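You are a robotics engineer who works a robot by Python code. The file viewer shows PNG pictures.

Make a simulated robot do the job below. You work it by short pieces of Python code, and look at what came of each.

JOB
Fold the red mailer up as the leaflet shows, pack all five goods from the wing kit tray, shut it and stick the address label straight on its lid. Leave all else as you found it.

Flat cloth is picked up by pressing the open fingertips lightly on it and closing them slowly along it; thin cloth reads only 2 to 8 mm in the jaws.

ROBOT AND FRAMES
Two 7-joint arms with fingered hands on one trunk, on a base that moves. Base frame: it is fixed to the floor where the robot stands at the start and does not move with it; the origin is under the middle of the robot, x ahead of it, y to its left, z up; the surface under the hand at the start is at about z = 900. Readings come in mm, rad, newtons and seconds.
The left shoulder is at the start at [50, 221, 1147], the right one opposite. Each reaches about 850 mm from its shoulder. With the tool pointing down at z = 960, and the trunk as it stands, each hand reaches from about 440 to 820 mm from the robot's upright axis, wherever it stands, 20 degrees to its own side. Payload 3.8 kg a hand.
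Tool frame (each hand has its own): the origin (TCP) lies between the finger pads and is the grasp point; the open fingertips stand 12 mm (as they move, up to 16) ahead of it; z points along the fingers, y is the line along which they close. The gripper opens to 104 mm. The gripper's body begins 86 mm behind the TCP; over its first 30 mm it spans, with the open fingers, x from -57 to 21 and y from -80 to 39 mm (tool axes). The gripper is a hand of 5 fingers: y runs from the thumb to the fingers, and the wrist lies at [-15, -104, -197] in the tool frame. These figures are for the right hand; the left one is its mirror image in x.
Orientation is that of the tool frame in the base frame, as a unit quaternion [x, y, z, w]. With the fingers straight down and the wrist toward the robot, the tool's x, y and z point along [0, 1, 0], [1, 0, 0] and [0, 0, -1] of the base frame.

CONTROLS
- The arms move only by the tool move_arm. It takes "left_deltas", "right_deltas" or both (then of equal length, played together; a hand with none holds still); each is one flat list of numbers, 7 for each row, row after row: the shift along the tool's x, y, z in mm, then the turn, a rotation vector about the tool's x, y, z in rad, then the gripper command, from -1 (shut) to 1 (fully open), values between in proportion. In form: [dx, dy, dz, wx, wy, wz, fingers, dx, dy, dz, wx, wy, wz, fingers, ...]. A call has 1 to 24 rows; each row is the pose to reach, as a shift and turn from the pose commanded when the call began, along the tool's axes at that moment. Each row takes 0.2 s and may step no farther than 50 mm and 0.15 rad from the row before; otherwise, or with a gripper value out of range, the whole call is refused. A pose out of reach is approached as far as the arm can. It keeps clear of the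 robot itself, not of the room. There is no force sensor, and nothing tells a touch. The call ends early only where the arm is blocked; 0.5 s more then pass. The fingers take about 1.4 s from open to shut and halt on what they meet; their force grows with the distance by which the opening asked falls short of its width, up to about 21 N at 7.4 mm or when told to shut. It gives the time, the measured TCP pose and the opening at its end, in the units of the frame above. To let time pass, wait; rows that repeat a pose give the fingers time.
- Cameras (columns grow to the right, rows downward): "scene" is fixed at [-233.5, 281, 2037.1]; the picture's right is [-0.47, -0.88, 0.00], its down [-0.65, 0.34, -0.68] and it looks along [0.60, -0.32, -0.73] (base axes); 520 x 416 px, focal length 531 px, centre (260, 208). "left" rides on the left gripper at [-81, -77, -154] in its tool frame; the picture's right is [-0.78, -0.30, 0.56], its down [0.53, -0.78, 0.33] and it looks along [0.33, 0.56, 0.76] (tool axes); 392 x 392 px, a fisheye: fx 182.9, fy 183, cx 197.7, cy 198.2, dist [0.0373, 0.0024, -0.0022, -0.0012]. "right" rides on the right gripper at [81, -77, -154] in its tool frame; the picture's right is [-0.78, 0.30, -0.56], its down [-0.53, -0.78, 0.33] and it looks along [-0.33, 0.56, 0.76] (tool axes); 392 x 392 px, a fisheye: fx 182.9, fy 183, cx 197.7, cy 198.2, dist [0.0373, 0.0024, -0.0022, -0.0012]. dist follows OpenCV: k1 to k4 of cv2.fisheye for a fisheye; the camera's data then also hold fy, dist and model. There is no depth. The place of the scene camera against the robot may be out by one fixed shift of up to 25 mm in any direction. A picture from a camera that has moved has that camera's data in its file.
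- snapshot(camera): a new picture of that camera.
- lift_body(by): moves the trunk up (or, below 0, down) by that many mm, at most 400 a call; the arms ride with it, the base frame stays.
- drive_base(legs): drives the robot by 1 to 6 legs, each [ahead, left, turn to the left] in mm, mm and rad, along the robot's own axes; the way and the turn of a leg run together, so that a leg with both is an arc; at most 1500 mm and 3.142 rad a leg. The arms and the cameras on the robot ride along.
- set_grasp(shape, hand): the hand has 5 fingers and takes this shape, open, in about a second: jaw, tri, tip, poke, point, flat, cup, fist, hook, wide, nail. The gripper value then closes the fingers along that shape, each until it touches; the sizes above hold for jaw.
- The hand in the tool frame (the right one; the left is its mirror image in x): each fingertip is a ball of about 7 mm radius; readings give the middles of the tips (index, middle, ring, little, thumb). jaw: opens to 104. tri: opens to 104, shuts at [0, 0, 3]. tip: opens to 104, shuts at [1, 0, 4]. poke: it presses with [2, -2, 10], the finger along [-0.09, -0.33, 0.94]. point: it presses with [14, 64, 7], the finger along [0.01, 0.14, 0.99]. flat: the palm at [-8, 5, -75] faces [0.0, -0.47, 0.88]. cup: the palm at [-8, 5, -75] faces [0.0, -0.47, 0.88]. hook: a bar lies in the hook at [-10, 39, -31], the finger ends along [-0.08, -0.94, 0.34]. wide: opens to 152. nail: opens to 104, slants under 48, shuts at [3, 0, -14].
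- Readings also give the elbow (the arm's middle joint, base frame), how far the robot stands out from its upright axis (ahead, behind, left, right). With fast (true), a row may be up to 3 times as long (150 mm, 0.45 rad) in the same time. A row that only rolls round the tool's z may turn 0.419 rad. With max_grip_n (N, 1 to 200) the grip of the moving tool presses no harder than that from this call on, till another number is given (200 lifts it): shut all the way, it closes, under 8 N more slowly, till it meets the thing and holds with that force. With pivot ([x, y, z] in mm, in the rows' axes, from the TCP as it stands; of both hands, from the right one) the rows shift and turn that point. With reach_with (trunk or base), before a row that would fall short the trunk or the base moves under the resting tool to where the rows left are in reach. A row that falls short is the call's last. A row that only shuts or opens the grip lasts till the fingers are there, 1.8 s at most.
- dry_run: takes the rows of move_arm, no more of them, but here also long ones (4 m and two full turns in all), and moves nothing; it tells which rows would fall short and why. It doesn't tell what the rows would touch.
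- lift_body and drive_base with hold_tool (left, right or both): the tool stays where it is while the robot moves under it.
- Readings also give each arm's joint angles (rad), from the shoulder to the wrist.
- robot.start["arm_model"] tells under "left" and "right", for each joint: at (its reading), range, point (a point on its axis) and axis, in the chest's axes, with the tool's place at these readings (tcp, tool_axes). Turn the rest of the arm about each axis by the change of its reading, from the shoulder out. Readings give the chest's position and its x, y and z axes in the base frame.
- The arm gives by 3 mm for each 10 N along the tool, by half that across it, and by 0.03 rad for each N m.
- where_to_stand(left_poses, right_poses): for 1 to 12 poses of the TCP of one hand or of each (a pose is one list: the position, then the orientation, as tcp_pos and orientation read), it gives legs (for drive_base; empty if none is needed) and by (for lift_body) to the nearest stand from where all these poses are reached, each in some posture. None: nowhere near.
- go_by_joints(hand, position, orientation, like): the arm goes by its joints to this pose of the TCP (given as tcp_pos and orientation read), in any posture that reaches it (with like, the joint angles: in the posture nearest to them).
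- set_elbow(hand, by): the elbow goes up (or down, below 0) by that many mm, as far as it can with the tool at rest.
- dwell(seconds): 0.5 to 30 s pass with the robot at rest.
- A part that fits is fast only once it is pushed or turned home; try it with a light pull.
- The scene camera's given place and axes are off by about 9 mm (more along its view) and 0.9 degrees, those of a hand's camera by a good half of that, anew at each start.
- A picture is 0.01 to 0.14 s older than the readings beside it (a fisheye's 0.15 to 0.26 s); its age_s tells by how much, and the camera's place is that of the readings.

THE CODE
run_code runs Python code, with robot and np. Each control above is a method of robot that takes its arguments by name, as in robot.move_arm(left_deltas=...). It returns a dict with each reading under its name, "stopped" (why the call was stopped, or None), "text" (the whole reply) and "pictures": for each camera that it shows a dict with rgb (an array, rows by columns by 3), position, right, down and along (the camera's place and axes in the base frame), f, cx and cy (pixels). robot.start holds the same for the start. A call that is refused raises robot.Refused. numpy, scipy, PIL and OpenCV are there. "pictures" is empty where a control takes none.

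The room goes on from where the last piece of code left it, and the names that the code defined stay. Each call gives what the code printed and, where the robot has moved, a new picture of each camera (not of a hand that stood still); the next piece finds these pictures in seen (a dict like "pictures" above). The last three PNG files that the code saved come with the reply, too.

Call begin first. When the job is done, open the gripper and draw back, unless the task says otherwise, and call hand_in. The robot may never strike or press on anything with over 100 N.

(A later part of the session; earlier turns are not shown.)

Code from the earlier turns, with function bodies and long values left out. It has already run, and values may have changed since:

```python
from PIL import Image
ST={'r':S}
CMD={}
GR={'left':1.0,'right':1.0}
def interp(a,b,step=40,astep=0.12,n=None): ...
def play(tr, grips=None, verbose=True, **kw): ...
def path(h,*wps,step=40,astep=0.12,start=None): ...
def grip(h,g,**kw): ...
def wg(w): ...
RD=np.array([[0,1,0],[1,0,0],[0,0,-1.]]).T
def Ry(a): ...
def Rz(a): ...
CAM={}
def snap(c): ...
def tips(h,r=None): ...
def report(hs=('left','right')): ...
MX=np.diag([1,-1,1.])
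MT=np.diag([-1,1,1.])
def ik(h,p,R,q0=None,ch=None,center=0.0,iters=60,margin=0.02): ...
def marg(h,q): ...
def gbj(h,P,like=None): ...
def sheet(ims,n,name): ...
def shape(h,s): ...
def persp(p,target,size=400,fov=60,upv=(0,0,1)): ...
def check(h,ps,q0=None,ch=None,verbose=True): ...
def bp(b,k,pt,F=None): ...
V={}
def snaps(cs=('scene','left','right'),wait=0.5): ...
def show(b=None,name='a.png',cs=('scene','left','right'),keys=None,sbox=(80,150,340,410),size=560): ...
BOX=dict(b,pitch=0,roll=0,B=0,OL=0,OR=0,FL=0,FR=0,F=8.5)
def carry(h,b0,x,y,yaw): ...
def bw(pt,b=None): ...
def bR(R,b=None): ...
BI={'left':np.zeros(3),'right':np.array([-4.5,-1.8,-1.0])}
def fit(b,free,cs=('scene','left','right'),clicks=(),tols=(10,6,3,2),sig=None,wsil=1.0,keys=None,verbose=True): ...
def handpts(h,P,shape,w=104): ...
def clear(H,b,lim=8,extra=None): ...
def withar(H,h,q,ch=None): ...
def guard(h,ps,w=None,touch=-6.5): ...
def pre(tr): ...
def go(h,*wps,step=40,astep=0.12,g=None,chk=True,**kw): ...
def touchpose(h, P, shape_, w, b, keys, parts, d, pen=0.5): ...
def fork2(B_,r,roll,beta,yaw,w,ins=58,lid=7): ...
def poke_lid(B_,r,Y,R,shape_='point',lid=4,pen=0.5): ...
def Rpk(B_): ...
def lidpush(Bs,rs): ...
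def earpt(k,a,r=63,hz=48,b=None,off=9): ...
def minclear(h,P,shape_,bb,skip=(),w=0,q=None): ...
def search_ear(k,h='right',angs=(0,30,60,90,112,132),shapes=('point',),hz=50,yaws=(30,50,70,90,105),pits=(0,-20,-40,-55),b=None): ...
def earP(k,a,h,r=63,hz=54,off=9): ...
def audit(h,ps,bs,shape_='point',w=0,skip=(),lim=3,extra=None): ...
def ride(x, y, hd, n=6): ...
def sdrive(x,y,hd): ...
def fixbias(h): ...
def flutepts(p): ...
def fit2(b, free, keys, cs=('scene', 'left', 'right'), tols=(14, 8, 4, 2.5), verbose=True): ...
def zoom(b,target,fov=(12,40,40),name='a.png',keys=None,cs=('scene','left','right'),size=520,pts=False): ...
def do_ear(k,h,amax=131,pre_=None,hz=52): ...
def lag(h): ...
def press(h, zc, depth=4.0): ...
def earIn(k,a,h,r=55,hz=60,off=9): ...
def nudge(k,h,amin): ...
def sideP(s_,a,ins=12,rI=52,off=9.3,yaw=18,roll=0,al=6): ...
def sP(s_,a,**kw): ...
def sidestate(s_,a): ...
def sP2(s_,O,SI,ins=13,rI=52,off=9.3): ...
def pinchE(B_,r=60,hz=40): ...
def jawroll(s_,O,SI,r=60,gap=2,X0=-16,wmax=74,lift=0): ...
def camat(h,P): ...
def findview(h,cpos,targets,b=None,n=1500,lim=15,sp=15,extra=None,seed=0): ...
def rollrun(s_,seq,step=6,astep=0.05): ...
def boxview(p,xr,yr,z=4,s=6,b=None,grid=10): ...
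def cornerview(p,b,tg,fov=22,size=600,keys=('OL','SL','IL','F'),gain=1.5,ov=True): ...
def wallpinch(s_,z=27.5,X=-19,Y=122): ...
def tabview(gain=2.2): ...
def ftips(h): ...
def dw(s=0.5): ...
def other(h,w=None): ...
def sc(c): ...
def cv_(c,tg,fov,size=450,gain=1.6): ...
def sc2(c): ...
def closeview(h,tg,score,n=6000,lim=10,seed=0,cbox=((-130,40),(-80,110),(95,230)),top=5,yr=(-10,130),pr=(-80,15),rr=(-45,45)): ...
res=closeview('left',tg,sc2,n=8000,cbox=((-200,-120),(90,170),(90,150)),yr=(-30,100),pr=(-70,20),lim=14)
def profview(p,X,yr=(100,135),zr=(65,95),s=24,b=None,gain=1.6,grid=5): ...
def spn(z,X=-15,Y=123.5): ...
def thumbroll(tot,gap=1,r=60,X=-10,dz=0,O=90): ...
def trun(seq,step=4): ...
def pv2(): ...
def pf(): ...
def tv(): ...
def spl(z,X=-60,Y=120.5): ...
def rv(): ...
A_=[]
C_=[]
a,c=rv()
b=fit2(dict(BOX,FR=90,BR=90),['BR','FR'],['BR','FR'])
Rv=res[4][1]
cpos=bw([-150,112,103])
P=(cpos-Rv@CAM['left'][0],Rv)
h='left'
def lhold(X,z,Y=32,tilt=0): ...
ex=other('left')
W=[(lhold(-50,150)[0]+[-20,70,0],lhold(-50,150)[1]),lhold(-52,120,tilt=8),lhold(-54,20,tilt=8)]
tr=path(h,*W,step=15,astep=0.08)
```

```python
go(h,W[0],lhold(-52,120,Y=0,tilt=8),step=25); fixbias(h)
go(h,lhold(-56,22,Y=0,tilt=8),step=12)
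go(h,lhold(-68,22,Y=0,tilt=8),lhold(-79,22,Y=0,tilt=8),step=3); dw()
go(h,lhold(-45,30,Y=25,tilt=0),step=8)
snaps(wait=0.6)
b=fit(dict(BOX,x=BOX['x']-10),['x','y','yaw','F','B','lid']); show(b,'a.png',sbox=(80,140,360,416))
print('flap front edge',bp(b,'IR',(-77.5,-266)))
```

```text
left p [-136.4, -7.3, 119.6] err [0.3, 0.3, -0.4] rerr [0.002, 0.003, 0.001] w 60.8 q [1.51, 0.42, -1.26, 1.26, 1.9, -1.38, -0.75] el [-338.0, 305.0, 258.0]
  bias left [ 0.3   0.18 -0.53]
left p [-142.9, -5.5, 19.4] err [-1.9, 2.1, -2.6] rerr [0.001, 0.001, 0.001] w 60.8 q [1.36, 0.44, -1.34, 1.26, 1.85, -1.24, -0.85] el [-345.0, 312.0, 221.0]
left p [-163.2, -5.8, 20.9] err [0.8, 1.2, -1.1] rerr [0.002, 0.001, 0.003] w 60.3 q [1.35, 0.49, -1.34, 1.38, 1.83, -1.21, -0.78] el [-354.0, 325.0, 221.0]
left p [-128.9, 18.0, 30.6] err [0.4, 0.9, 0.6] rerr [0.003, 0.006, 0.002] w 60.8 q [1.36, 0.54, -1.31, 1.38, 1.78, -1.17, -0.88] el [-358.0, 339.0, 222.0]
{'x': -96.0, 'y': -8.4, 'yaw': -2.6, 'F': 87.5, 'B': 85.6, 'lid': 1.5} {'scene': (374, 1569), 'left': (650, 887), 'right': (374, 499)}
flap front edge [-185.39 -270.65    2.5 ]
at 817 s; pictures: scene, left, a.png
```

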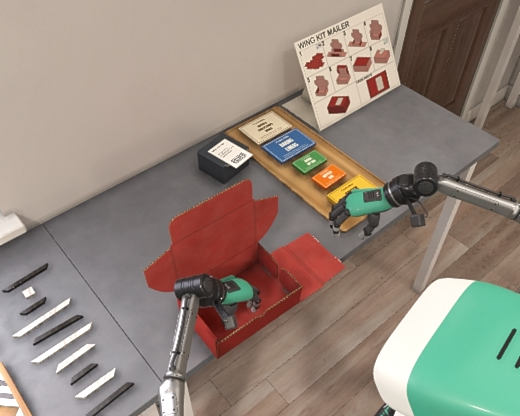

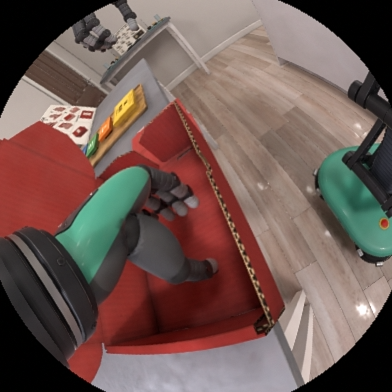

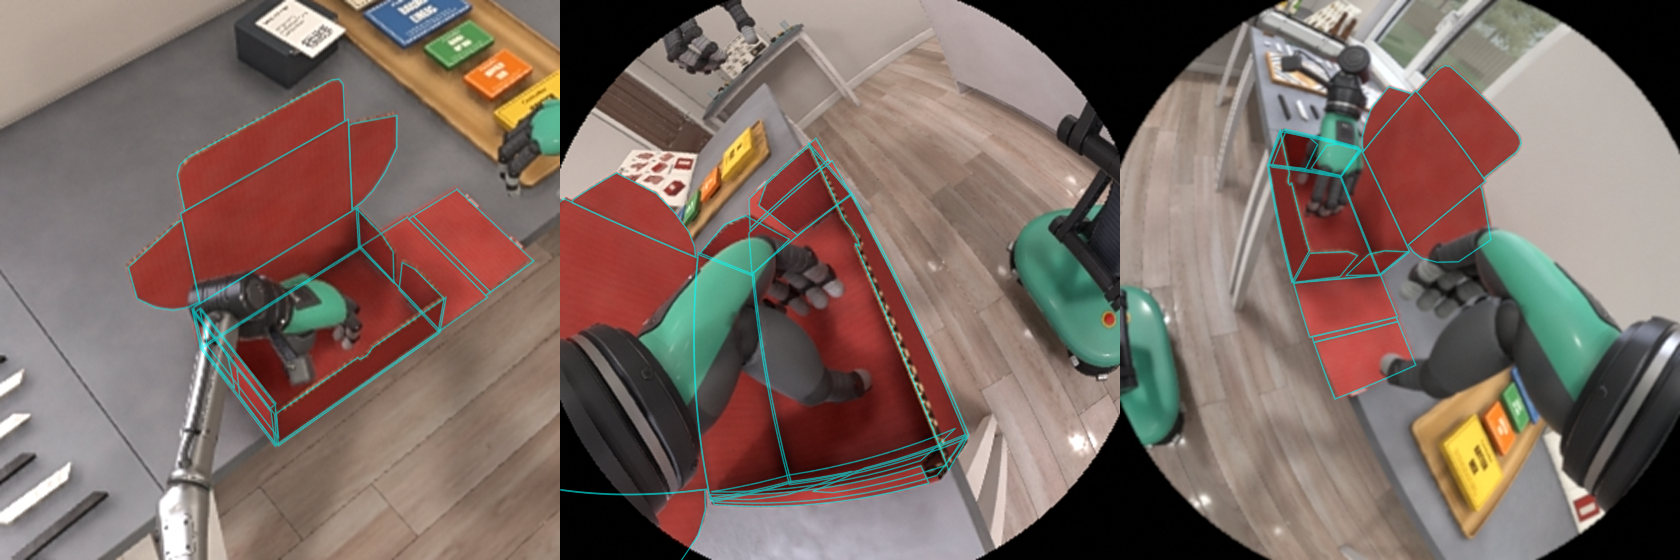

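```python
BOX.update({k:b[k] for k in ('x','y','yaw','B','lid')}); BOX['F']=86
go('left',lhold(-18,30,Y=36),step=10); press('left',14.5,4.0)
h='right'; BI['right']=np.zeros(3)
P0,_=sP('R',0,ins=-35); Pin=(P0[0]+[-50,-10,110],P0[1]); print(P0[0],Pin[0])
seed=[1.0,1.3,-1.3,2.2,-2.0,0.9,0.6]
q,e,er=ik(h,*Pin,seed,center=0.3,iters=50); print(np.round(q,2),e,er,marg(h,q))
ps=[Pin,(P0[0]+[-50,-10,0],P0[1]),P0]+[sP('R',a,ins=13)[0] for a in (0,10,25,40,55,70,85,100)]+[sP2('R',90,SI)[0] for SI in (25,45,65,75)]
tr=path(h,*ps[1:],start=Pin,step=20); check(h,tr,q)
ex=other('right'); bs=[BOX]*3+[sP('R',a)[1] for a in (0,10,25,40,55,70,85,100)]+[sP2('R',90,SI)[1] for SI in (25,45,65,75)]
qq=q
for P,bb in zip(ps,bs):
    qq,e,er=ik(h,*P,qq); print(np.round(P[0]),round(marg(h,qq),2),clear(withar(handpts(h,P,'point',0),h,qq),bb,8,ex))
```

```text
left p [-111.8, 28.7, 29.7] err [0.8, 0.5, -0.3] rerr [0.001, 0.006, 0.006] w 60.8 q [1.38, 0.51, -1.32, 1.28, 1.83, -1.2, -0.96] el [-356.0, 332.0, 227.0]
  press left bias 0.6 push 5.2 tcp z 15.7
[-214.13 -266.46   57.34] [-264.13 -276.46  167.34]
[ 1.27  2.   -1.23  2.49 -1.39  0.62  0.19] 27.790915858499492 0.06323317028874297 0.020000000000000018
  IK fail right row 0 of 30 e 24 0.05 [1.35, 1.99, -1.38, 2.51, -1.51, 0.59, 0.24]
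  check right False margin,joint,row (0.0, 4, 0) q end [1.35, 1.99, -1.38, 2.51, -1.51, 0.59, 0.24]
[-264. -276.  167.] 0.02 {}
[-264. -276.   57.] 0.02 {}
[-214. -266.   57.] 0.1 {}
[-166. -269.   57.] 0.25 {'index-IR': -2.3}
[-166. -269.   78.] 0.23 {'index-IR': -1.5}
[-166. -263.  107.] 0.19 {'index-IR': -0.1, 'thumb-IR': 6.1}
[-165. -252.  135.] 0.17 {'index-IR': 0.6, 'thumb-IR': 2.2}
[-164. -230.  165.] 0.14 {'index-IR': 0.7, 'thumb-IR': 4.2}
[-163. -201.  188.] 0.13 {'index-IR': 0.7}
[-162. -167.  203.] 0.13 {'index-IR': 0.7}
[-160. -130.  208.] 0.14 {'index-IR': 0.7}
[-159. -113.  207.] 0.15 {'index-IR': 0.6}
[-158.  -95.  198.] 0.16 {'index-IR': 0.6}
[-158.  -80.  185.] 0.17 {'index-IR': 0.5}
[-157.  -75.  176.] 0.18 {'index-IR': 0.5}
at 824 s; pictures: scene, left
```

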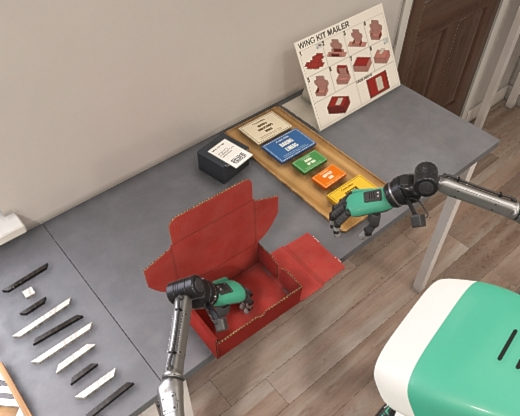

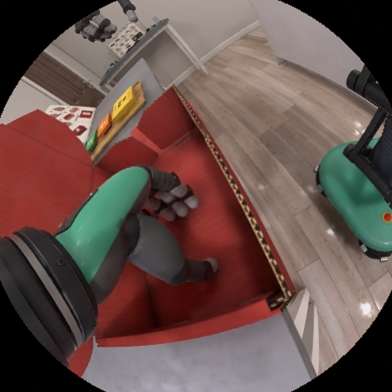

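```python
Pin=(np.array([-170,-400,300.]),P0[1])
q,e,er=ik(h,*Pin,seed,center=0.3,iters=50); print(np.round(q,2),e,er,marg(h,q))
Pa,_=sP('R',0,ins=-22)
tr=path(h,(Pa[0]+[0,-20,150],Pa[1]),Pa,start=Pin,step=20); check(h,tr,q)
go(h,(np.array([-170,-400,320.]),CMD[h][1]),step=35)
shape(h,'point'); dw(1.0)
gbj(h,Pin,q)
print(ST['r']['right_fingertips'],np.round(lag('left'),1))
```

```text
[ 1.26  1.81 -0.83  1.99 -1.11  1.03 -0.01] 8.163514517232825e-14 2.075001900548328e-16 0.5230256508613571
  check right True margin,joint,row (0.08, 4, 10) q end [0.91, 1.69, -1.26, 2.37, -2.28, 0.43, 0.84]
right p [-172.5, -400.2, 318.6] err [-2.5, -0.2, -1.4] rerr [0.002, -0.002, 0.001] w 43.0 q [1.72, 1.37, -1.05, 1.5, 2.01, -1.46, -0.55] el [-538.0, -509.0, 314.0]
right p [-170.7, -399.2, 300.5] err [-0.7, 0.8, 0.5] rerr [0.005, 0.002, -0.001] w 95.9 q [1.17, 1.83, -0.76, 1.99, -1.08, 1.01, -0.02] el [-656.0, -515.0, 338.0]
[[14.0, 62.6, 0.1], [-8.8, -7.9, -58.2], [-25.8, -9.2, -62.6], [-37.9, -10.1, -67.2], [18.5, 32.0, -27.1]] [ 0.2 -0.9  4.7]
at 835 s; pictures: scene, right
```

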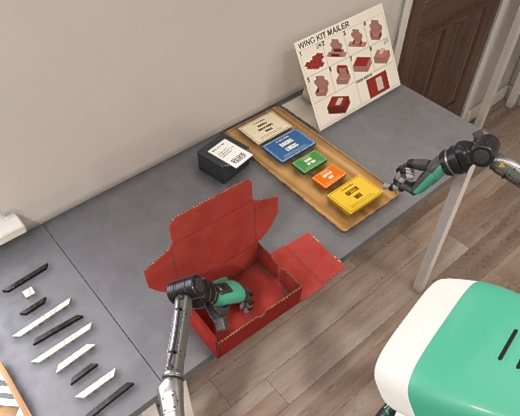

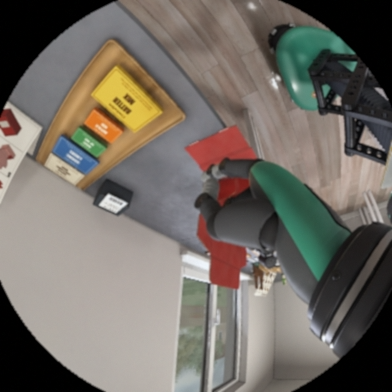

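```python
snaps(('right',),wait=0.5); GP=[V['right']]
Pa,_=sP('R',0,ins=-20,off=14)
W=[(Pa[0]+[0,-30,150],Pa[1]),(Pa[0]+[0,0,40],Pa[1]),Pa]
tr=path(h,*W,step=15); audit(h,tr,[BOX]*len(tr),lim=5,extra=ex)
go(h,*W,step=25); fixbias(h)
snaps(wait=0.3); t=tips(h)[0]; print(t,bp(BOX,'IR',(-77.5,-266)))
b=fit(BOX,['x','y','yaw','B','lid'])
zoom(b,bp(BOX,'IR',(-77.5,-266)),fov=(10,30,50),name='a.png',size=560)
```

```text
audit right {'index-IR': 11.3}
right p [-199.9, -265.5, 53.0] err [-0.8, 1.7, 0.4] rerr [0.002, -0.001, -0.0] w 95.9 q [0.83, 1.68, -1.19, 2.37, -2.31, 0.42, 0.88] el [-611.0, -521.0, 306.0]
  bias right [-0.61  1.25  0.53]
Traceback (most recent call last):
  File "code151", line 7, in <module>
    snaps(wait=0.3); t=tips(h)[0]; print(t,bp(BOX,'IR',(-77.5,-266)))
    ~~~~~^^^^^^^^^^
  File "code27", line 52, in snaps
    if wait: upd(robot.dwell(seconds=wait))
                 ~~~~~~~~~~~^^^^^^^^^^^^^^
Refused: 0.3 is not a number from 0.5 to 30
at 839 s; pictures: scene, right
```

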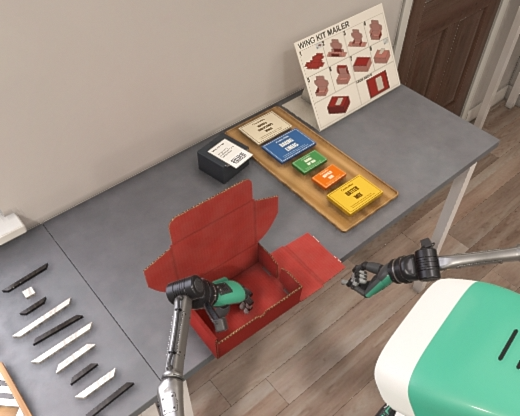

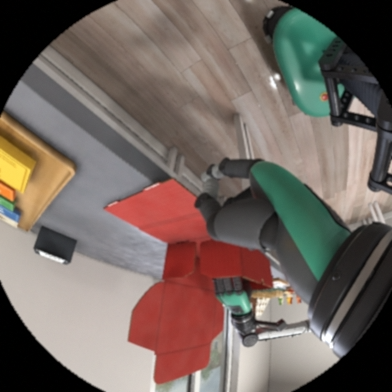

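```python
snaps(wait=0.5); t=tips(h)[0]; print(t,bp(BOX,'IR',(-77.5,-266)))
b=fit(BOX,['x','y','yaw','B','lid'])
assert abs(b['x']-BOX['x'])<3 and abs(b['y']-BOX['y'])<3
BOX.update({k:b[k] for k in ('x','y','yaw')})
go(h,sP('R',0,ins=14,off=14)[0],step=8); print(tips(h)[0])
go(h,*[sP('R',a,ins=14)[0] for a in (0,10,25,40)],step=12)
snaps(wait=0.6); bb=sP('R',40)[1]
show(bb,'a.png',sbox=(80,140,360,416)); report(['left'])
```

```text
[-206.79 -268.23  -10.11] [-185.39 -270.65    2.5 ]
{'x': -93.1, 'y': -8.3, 'yaw': -2.4, 'B': 87.0, 'lid': 0.4} {'scene': (370, 1587), 'left': (761, 1112), 'right': (363, 392)}
right p [-161.1, -266.3, 51.3] err [-0.0, 3.7, -0.8] rerr [0.003, -0.0, -0.0] w 95.9 q [0.84, 1.55, -1.14, 2.24, -2.17, 0.47, 0.73] el [-585.0, -520.0, 277.0]
[-167.09 -269.    -12.51]
right p [-159.2, -254.1, 134.3] err [1.1, -1.1, -0.6] rerr [0.003, 0.002, -0.002] w 0.1 q [0.96, 1.59, -0.99, 2.32, -1.92, 0.67, 0.66] el [-593.0, -518.0, 295.0]
left p [-111.4, 27.9, 14.7] err [1.2, -0.3, 4.8] rerr [-0.01, -0.001, 0.004] w 60.5 q [1.35, 0.51, -1.33, 1.27, 1.82, -1.17, -0.99] el [-359.0, 331.0, 220.0]
at 844 s; pictures: scene, right, a.png
```

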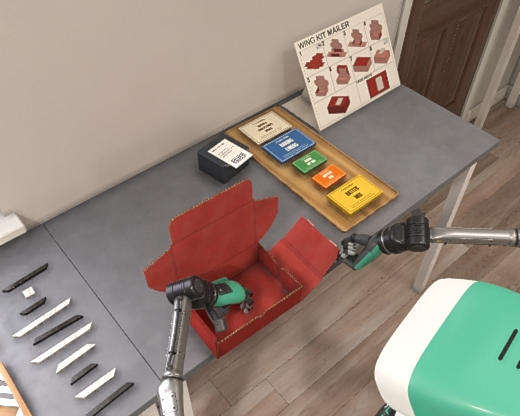

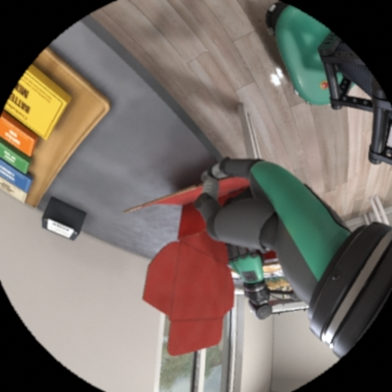

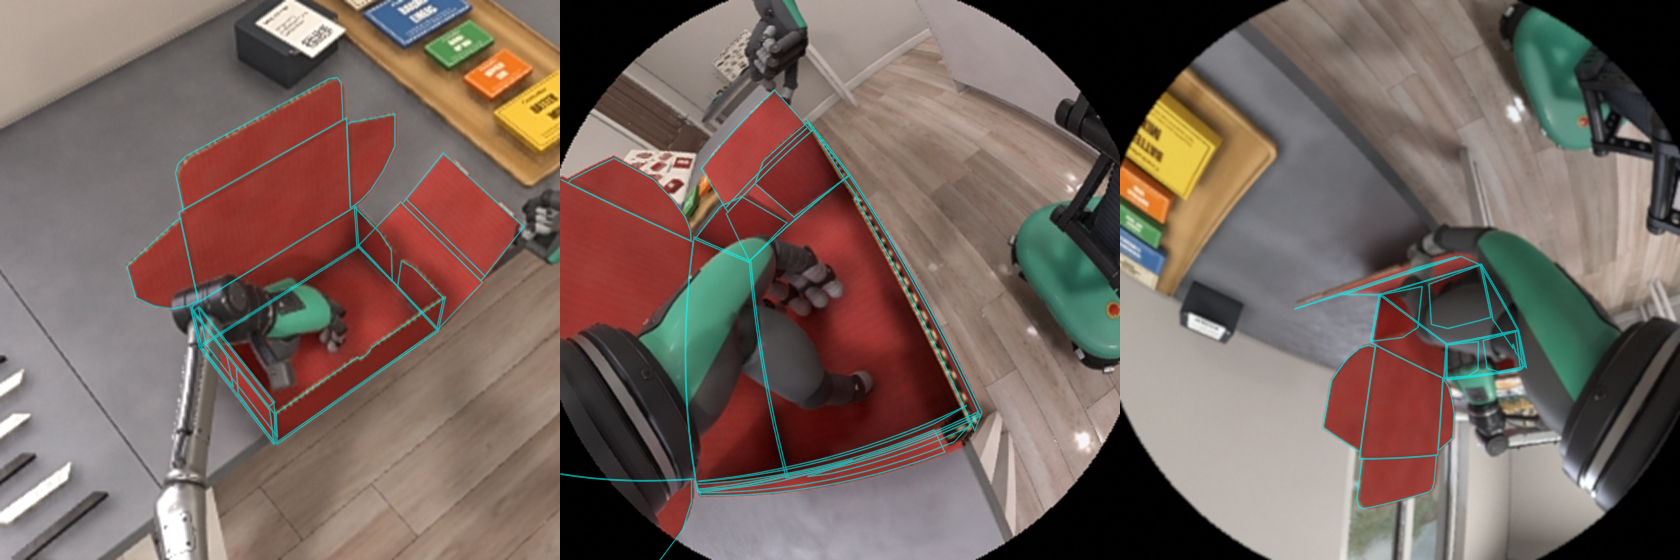

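```python
ps=[sP('R',a,ins=14) for a in (55,70,85,100)]+[sP2('R',90,SI,ins=14) for SI in (25,45,65,85)]
audit(h,[p[0] for p in ps],[p[1] for p in ps],skip=('index-IR',),lim=1,extra=other('right'))
go(h,*[p[0] for p in ps[:5]],step=12)
snaps(wait=0.5); show(ps[4][1],'a.png',sbox=(80,140,360,416))
go(h,*[p[0] for p in ps[5:]],step=8)
snaps(wait=0.8); show(ps[-1][1],'b.png',sbox=(80,140,360,416)); report(['left'])
```

```text
audit right {'thumb-IR': 3.8}
right p [-153.0, -114.7, 205.6] err [1.4, -0.9, -0.4] rerr [-0.0, 0.001, -0.005] w 96.0 q [1.26, 1.05, -1.01, 2.35, -2.12, 1.22, 1.03] el [-457.0, -472.0, 240.0]
right p [-152.8, -74.4, 166.0] err [-0.1, -1.7, -0.8] rerr [0.002, -0.001, -0.003] w 0.0 q [1.2, 0.92, -1.1, 2.32, -2.33, 1.24, 1.12] el [-430.0, -443.0, 211.0]
left p [-112.7, 27.2, 15.0] err [-0.1, -1.0, 5.1] rerr [-0.004, -0.003, 0.006] w 60.2 q [1.36, 0.51, -1.33, 1.28, 1.82, -1.17, -0.98] el [-357.0, 335.0, 217.0]
at 852 s; pictures: scene, right, a.png, b.png
```

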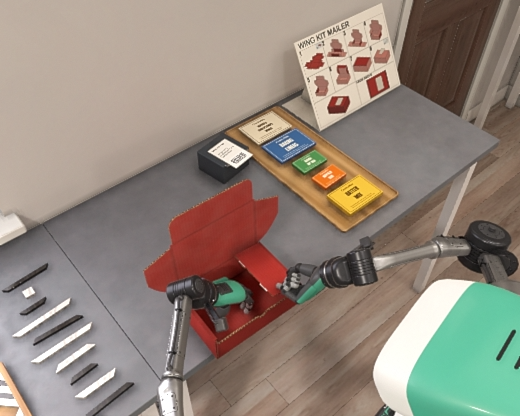

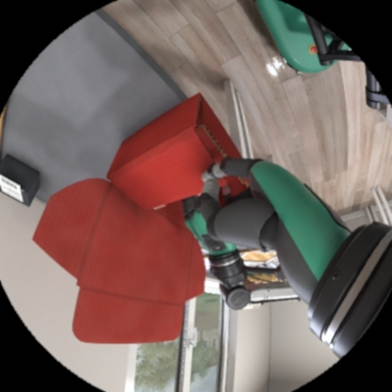

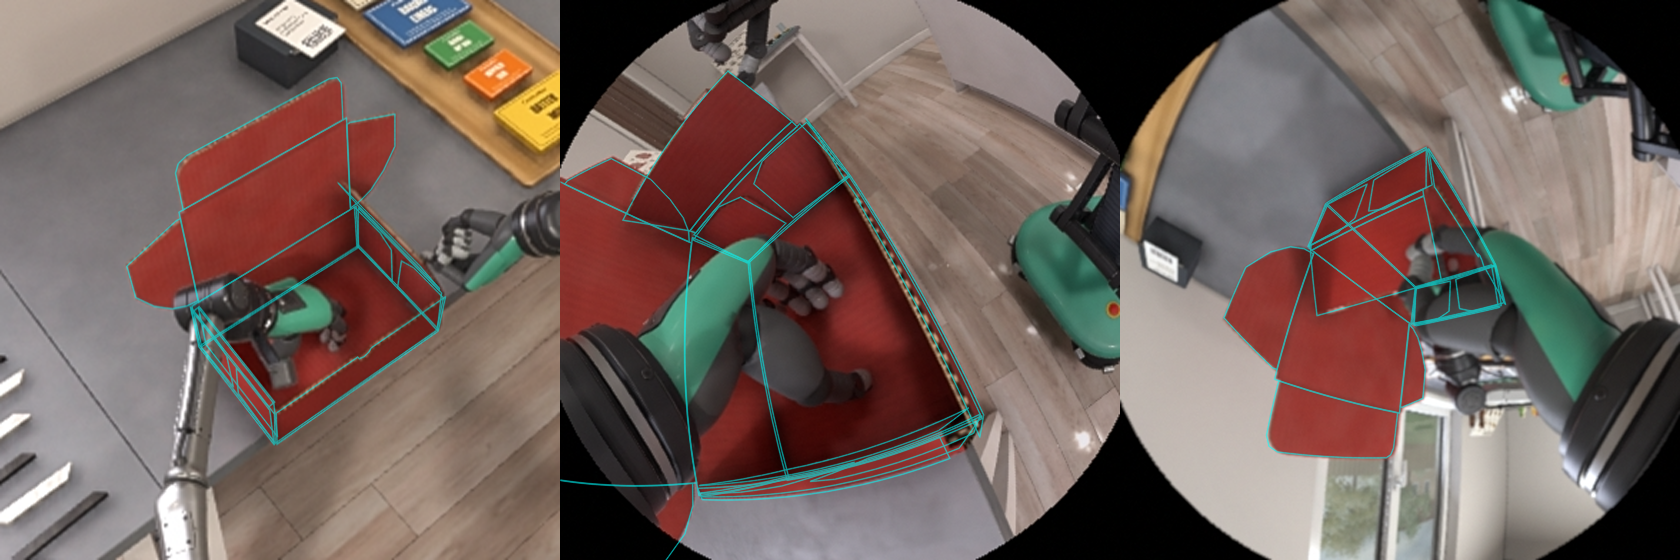

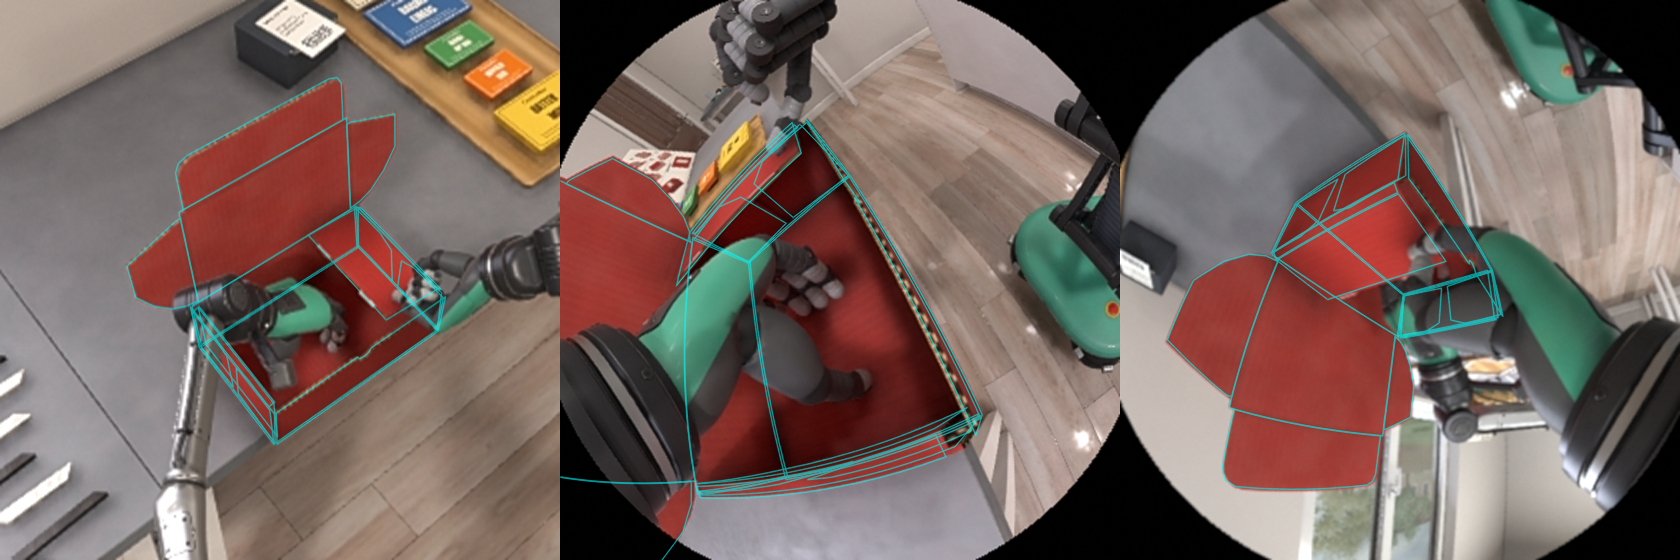

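```python
ps=[sP2('R',O,SI,ins=14)[0] for O,SI in ((90,70),(84,58),(74,52),(64,48),(58,42))]
go(h,*ps,step=10); dw()
p,R=CMD[h]
go(h,p+[-10,-15,10],p+[-38,-30,15],step=12)
snaps(wait=0.6)
b=fit(dict(BOX,OR=68,SR=26,IR=26),['OR','SR','IR']); b=fit2(b,['OR','SR','IR'],['IR','OR']); show(b,'a.png',sbox=(80,140,360,416))
go(h,Pin,step=30)
Pd=(np.array([-170,-400,320.]),Rz(55)@Ry(-15)@RD); q,e,er=ik(h,*Pd,[1.72,1.37,-1.05,1.5,2.01,-1.46,-0.55]); print(np.round(q,2),e)
gbj(h,Pd,q)
shape(h,'jaw'); dw(1.0); grip(h,wg(74))
```

```text
right p [-157.5, -175.4, 195.2] err [-0.5, -1.7, -0.3] rerr [0.003, -0.0, -0.004] w 95.8 q [1.15, 1.3, -0.93, 2.37, -2.0, 1.04, 0.88] el [-522.0, -502.0, 256.0]
right p [-195.5, -204.3, 211.5] err [-0.5, -0.6, 1.0] rerr [0.004, 0.001, -0.003] w 95.8 q [1.15, 1.55, -0.87, 2.49, -1.83, 0.94, 0.83] el [-580.0, -518.0, 293.0]
{'OR': 65.4, 'SR': 21.7, 'IR': 20.2} {'scene': (343, 1572), 'left': (791, 1095), 'right': (254, 290)}
{'OR': 66.4, 'SR': 13.0, 'IR': 30.7} {'scene': 115, 'left': 50, 'right': 29}
right p [-170.5, -398.5, 301.2] err [-0.5, 1.5, 1.2] rerr [0.003, 0.002, 0.001] w 95.8 q [1.25, 1.81, -0.81, 1.99, -1.1, 1.04, -0.01] el [-653.0, -514.0, 331.0]
[ 1.7   1.33 -1.03  1.37  2.15 -1.52 -0.76] 0.0521436652935036
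right p [-170.5, -400.8, 318.4] err [-0.5, -0.8, -1.6] rerr [-0.001, -0.003, -0.0] w 95.8 q [1.53, 1.31, -0.84, 1.38, 2.1, -1.53, -0.75] el [-521.0, -504.0, 308.0]
right p [-170.2, -399.6, 317.9] err [-0.2, 0.4, -2.1] rerr [-0.001, -0.002, -0.002] w 75.2 q [1.53, 1.31, -0.84, 1.38, 2.1, -1.53, -0.75] el [-524.0, -508.0, 303.0]
at 868 s; pictures: scene, right, a.png
```

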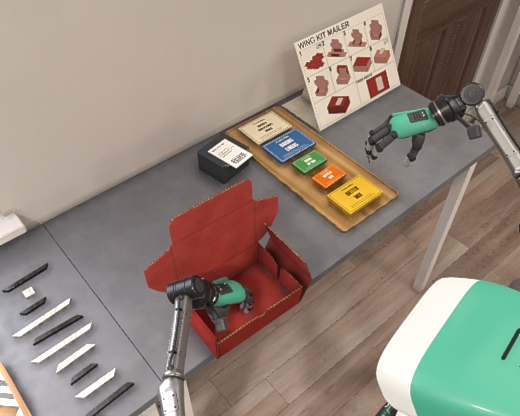

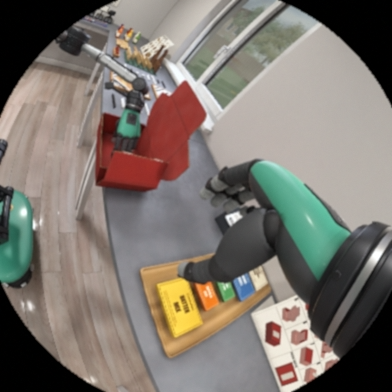

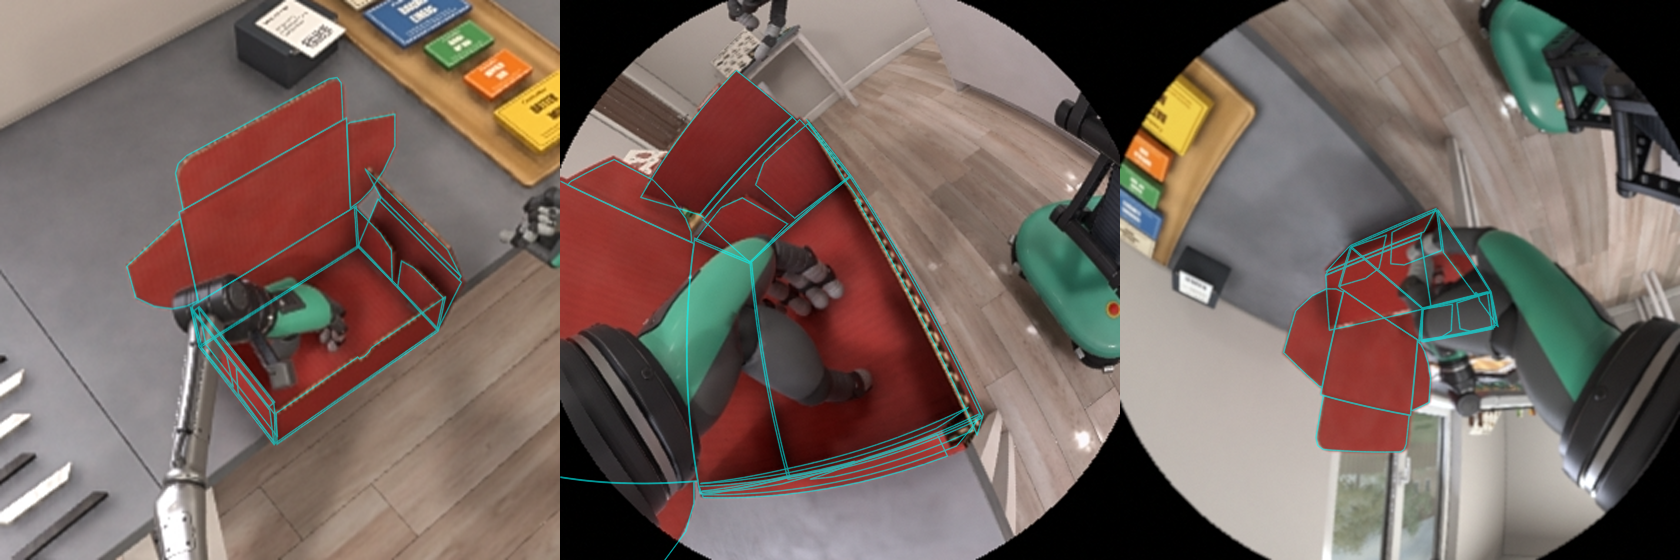

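```python
snaps(('right',),wait=0.5); GP.append(V['right'])
BOX.update(OR=66,SR=21,IR=21); ex=other('right'); BI['right']=np.zeros(3)
SQ=[(66,44,0),(76,52,0),(86,60,0),(90,72,0),(90,90,14),(90,105,10),(90,120,5),(90,135,2),(90,150,1),(90,165,0.5),(90,178,0)]
for O,SI,gp in SQ:
    P,w,bb=jawroll('R',O,SI,gap=gp); q,e,er=ik(h,*P,[1.41,0.75,-1.35,1.42,1.82,-1.04,-1.13]); c=clear(withar(handpts(h,P,'jaw',w),h,q),bb,3,ex)
    print(O,SI,round(marg(h,q),2),{k:v for k,v in c.items() if not k.endswith('-IR')})
P0,w0,bb0=jawroll('R',66,42,lift=25)
W=[(P0[0]+[-10,-40,50],P0[1]),P0]
tr=path(h,*W,step=15,astep=0.08); audit(h,tr,[BOX]*len(tr),'jaw',w=74,extra=ex)
go(h,*W,step=30); fixbias(h)
go(h,jawroll('R',66,42,lift=12)[0],step=8)
bb=rollrun('R',SQ[:8])
snaps(wait=0.6); report(['left','right'])
zoom(bb,bw([0,-100,50]),fov=(12,55,75),name='a.png',size=600,keys=('OR','SR','IR','F'))
```

```text
66 44 0.53 {}
76 52 0.64 {}
86 60 0.75 {}
90 72 0.75 {}
90 90 0.75 {}
90 105 0.77 {}
90 120 0.8 {}
90 135 0.82 {'thumb-OR': 2.7}
90 150 0.83 {'thumb-OR': 1.7}
90 165 0.84 {'thumb-OR': 1.2}
90 178 0.84 {'thumb-OR': 0.7}
  audit right {}
right p [-119.3, -220.9, 137.9] err [-1.0, 0.9, 0.5] rerr [-0.002, 0.002, -0.004] w 75.3 q [1.2, 0.92, -0.92, 1.28, 2.23, -1.42, -1.27] el [-436.0, -448.0, 229.0]
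  bias right [-0.82  0.37  0.6 ]
right p [-117.9, -210.5, 133.4] err [-1.0, -0.7, 0.6] rerr [-0.003, 0.0, 0.004] w 75.3 q [1.2, 0.89, -0.92, 1.27, 2.22, -1.4, -1.27] el [-430.0, -441.0, 228.0]
right p [-112.2, -110.2, 54.3] err [0.5, 0.1, 0.9] rerr [0.001, -0.004, 0.0] w 49.2 q [1.34, 0.67, -1.22, 1.37, 1.8, -1.25, -0.95] el [-379.0, -388.0, 229.0]
left p [-113.6, 28.0, 15.1] err [-0.9, -0.1, 5.2] rerr [-0.003, -0.004, 0.004] w 59.8 q [1.34, 0.5, -1.33, 1.26, 1.81, -1.17, -1.0] el [-356.0, 330.0, 223.0]
right p [-112.1, -109.7, 54.1] err [0.6, 0.6, 0.7] rerr [0.001, -0.006, 0.002] w 49.6 q [1.34, 0.67, -1.22, 1.37, 1.8, -1.25, -0.95] el [-379.0, -388.0, 229.0]
at 880 s; pictures: scene, right, a.png
```

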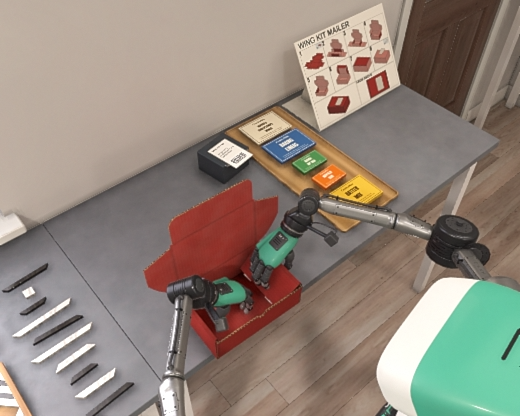

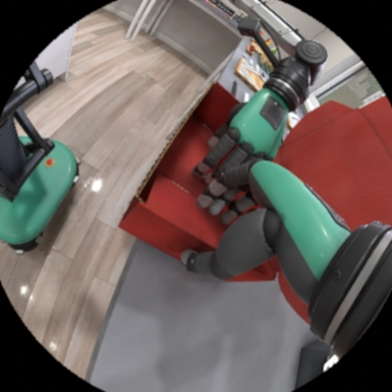

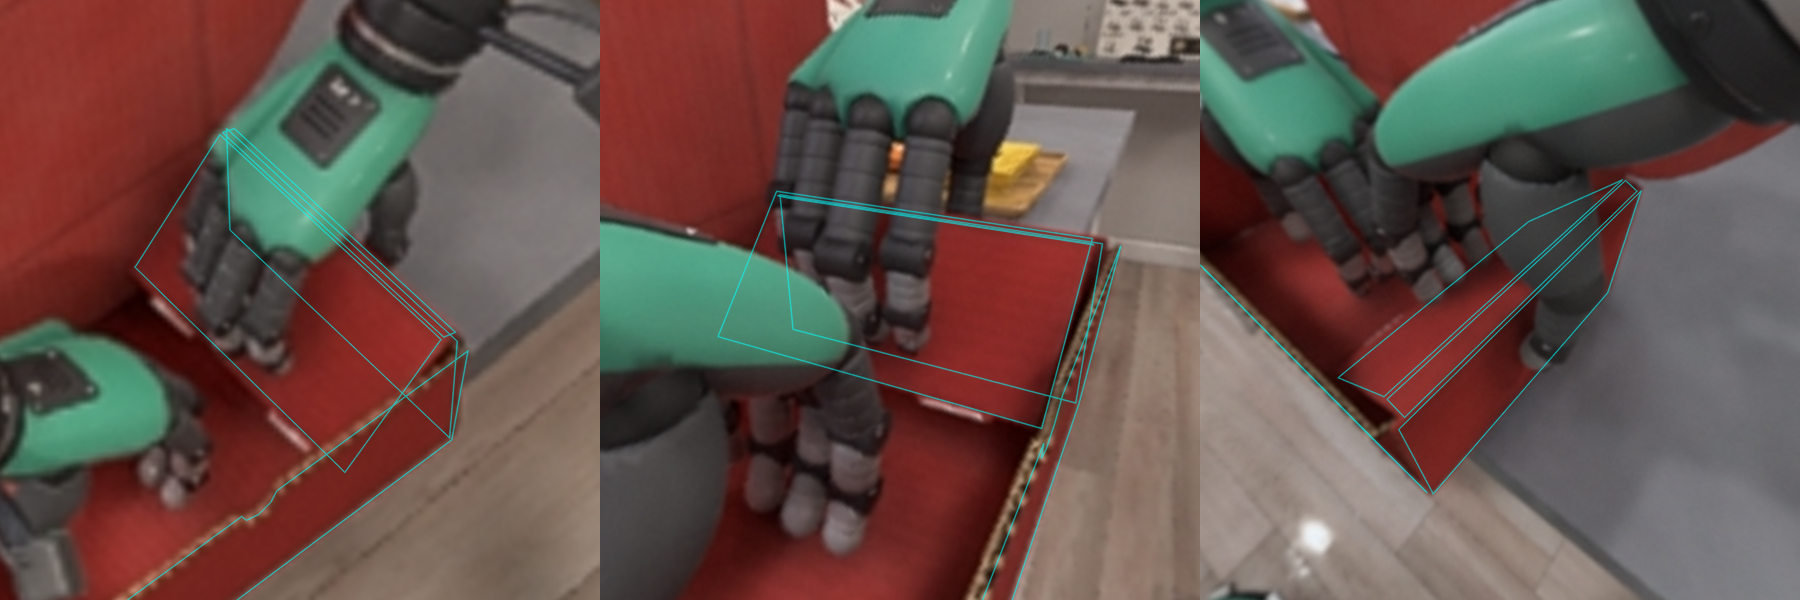

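```python
bb=rollrun('R',SQ[8:10],step=4)
P=wallpinch('R',z=26,Y=122); tr=interp(CMD[h],P,3); w0=(GR[h]+1)*52
play({h:tr},{h:[wg(x) for x in np.linspace(w0,12,len(tr)+1)[1:]]},verbose=False); dw(0.8); print(ftips(h),np.round(lag(h),1))
grip(h,wg(7),verbose=False); dw(0.6); print(ftips(h),np.round(lag(h),1))
grip(h,-1,verbose=False); dw(0.6); print(ftips(h),np.round(lag(h),1),ST['r']['right_width'])
snaps(wait=0); BOX.update(OR=90,SR=70,IR=110)
zoom(BOX,bw([-20,-110,40]),fov=(12,45,75),name='a.png',size=600,keys=('OR','SR','IR','F'))
```

```text
right p [-112.2, -122.5, 32.7] err [0.9, -0.9, 0.9] rerr [-0.003, -0.004, -0.002] w 29.9 q [1.3, 0.69, -1.22, 1.36, 1.8, -1.24, -0.99] el [-388.0, -393.0, 221.0]
f 19.9 th -14.1 d 34.0 [2.4 3.4 8. ]
f 18.5 th -14.2 d 32.7 [2.2 2.7 6.1]
f 18.4 th -13.8 d 32.2 [1.6 1.7 6. ] 23.2
at 888 s; pictures: scene, right, a.png
```

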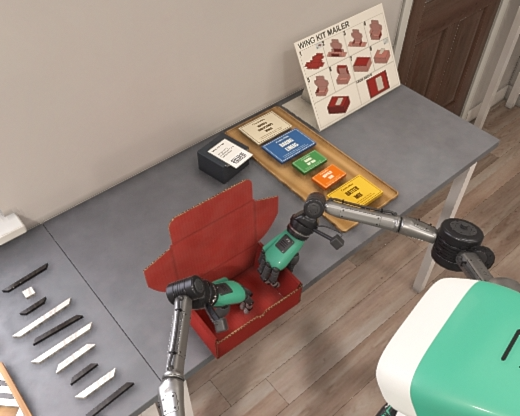

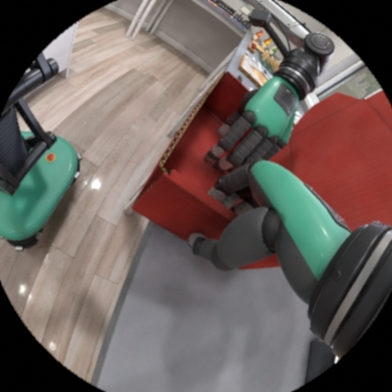

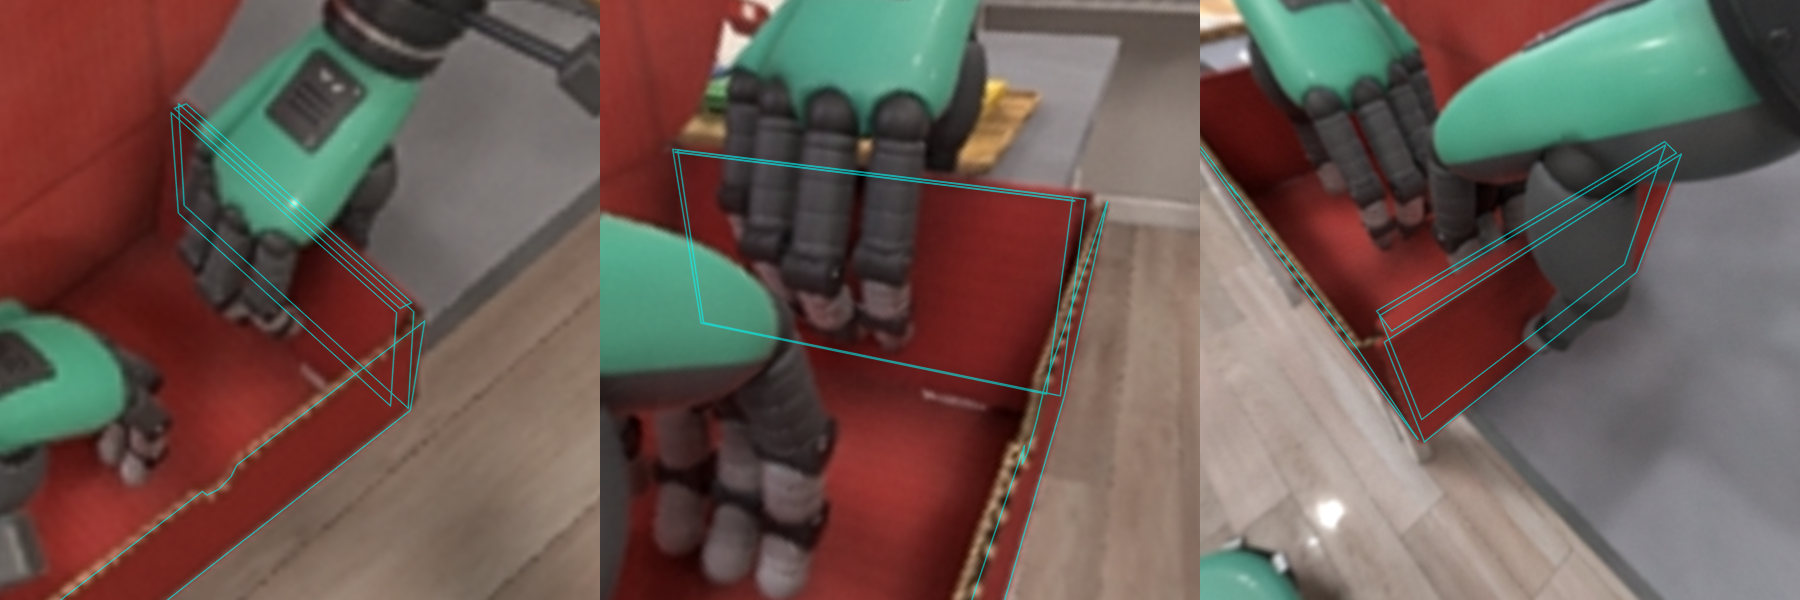

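```python
def tabR(): return np.clip(persp(snap('left'),bw([-40,-112,12]),450,24)['rgb']*2.0,0,255).astype(np.uint8)
ims=[]
for i in range(6):
    play({h:[(CMD[h][0]+[0,0,2],CMD[h][1])]},verbose=False); dw(0.6); print(np.round(CMD[h][0][2],1),ftips(h),np.round(lag(h),1),ST['r']['right_width']); ims.append(tabR())
    t=np.array(ST['r'][h+'_fingertips'])
    if t[:3,1].mean()-t[4,1]<21: break
sheet(ims,3 if len(ims)%3==0 else len(ims) if len(ims)<5 else 3,'a.png')
```

```text
28.0 f 17.5 th -13.1 d 30.6 [2.5 1.7 3.1] 23.1
30.0 f 15.7 th -12.0 d 27.7 [1.6 1.9 0.9] 19.6
32.0 f 14.1 th -11.2 d 25.3 [1.4 0.1 0.6] 16.5
34.0 f 10.6 th -8.9 d 19.5 [-1.2 -0.6 -1.4] 12.4
at 895 s; pictures: scene, right, a.png
```

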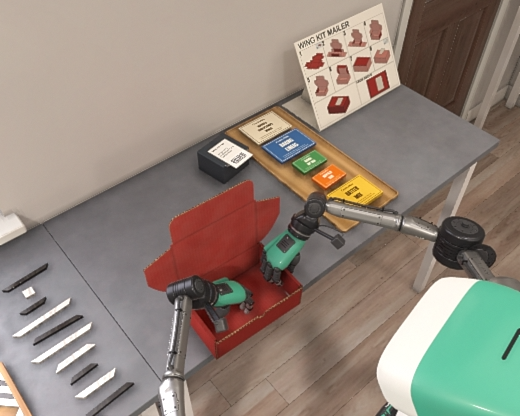

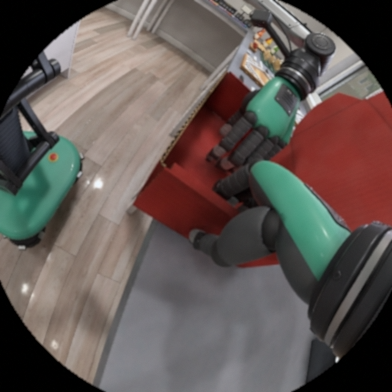

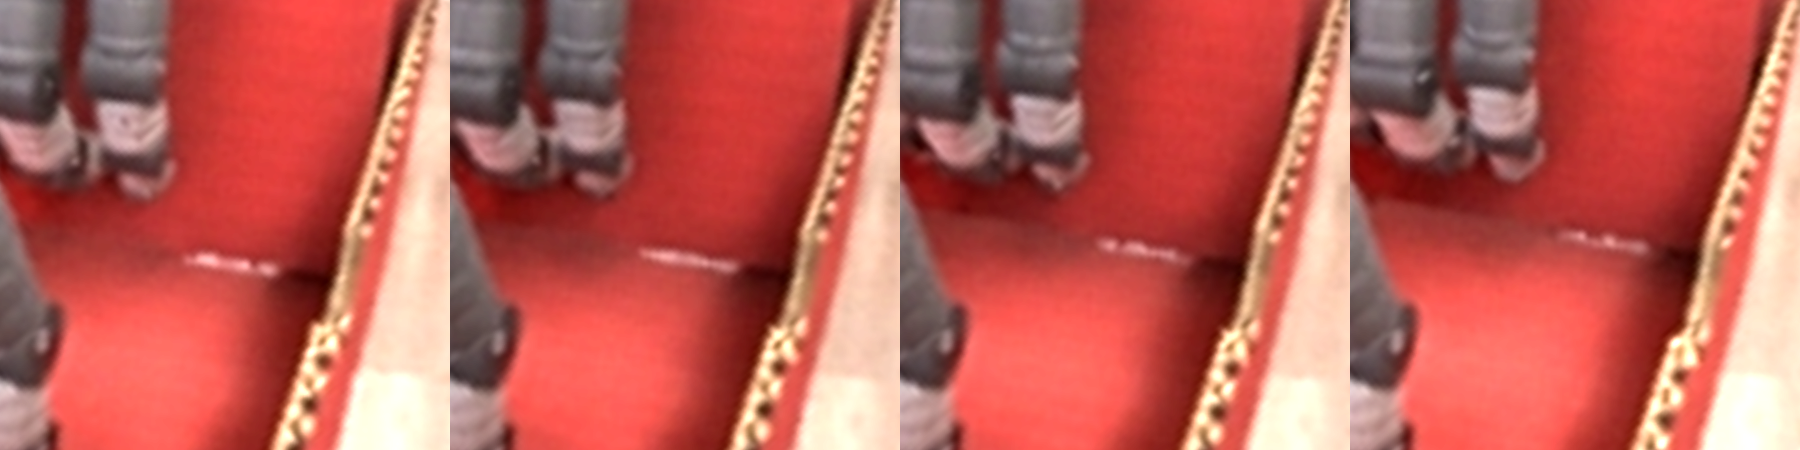

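```python
go('left',CMD['left'][0]+[0,0,12],step=4)
go('left',CMD['left'][0]+[-8,0,110],step=20)
go('left',CMD['left'][0]+[-40,40,20],step=20)
play({h:[(CMD[h][0]-[0,0,1.5],CMD[h][1])]},verbose=False)
snaps(wait=0.5); b=fit(BOX,['x','y','yaw','B','lid']); BOX.update({k:b[k] for k in ('x','y','yaw','B','lid')}); print(ftips('right'),lag('right'))
P=carry('right',BOX,-45,-12,0.0)
go('right',P,step=6,astep=0.03); dw()
snaps(wait=0); b=fit(dict(BOX,x=-45,y=-12,yaw=0),['x','y','yaw','F','B','lid']); show(b,'a.png',sbox=(80,120,376,416))
print(ftips('right'))
```

```text
left p [-110.5, 29.0, 20.9] err [2.1, 0.8, -1.0] rerr [-0.002, -0.002, 0.002] w 61.3 q [1.35, 0.51, -1.32, 1.26, 1.81, -1.18, -0.99] el [-357.0, 332.0, 226.0]
left p [-120.9, 27.4, 134.1] err [-0.2, -0.8, 2.2] rerr [-0.002, -0.002, 0.002] w 61.4 q [1.52, 0.53, -1.26, 1.35, 1.87, -1.33, -0.84] el [-353.0, 337.0, 268.0]
left p [-159.8, 66.9, 151.7] err [0.8, -1.3, -0.2] rerr [-0.002, -0.002, 0.002] w 61.4 q [1.5, 0.72, -1.21, 1.58, 1.9, -1.36, -0.78] el [-378.0, 385.0, 272.0]
{'x': -91.3, 'y': -5.7, 'yaw': -5.1, 'B': 85.6, 'lid': 2.2} {'scene': (314, 1514), 'left': (383, 543), 'right': (293, 337)}
f 9.9 th -9.5 d 19.4 [0.1  2.17 0.6 ]
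right p [-58.6, -138.5, 33.8] err [0.5, -0.7, 1.3] rerr [0.0, 0.004, -0.003] w 9.6 q [1.37, 0.48, -1.2, 0.92, 1.85, -1.39, -1.28] el [-352.0, -340.0, 235.0]
{'x': -45.1, 'y': -14.1, 'yaw': -0.2, 'F': 84.8, 'B': 85.8, 'lid': 2.1} {'scene': (287, 1513), 'left': (337, 513), 'right': (290, 329)}
f 9.8 th -9.5 d 19.3
at 905 s; pictures: scene, right, left, a.png
```

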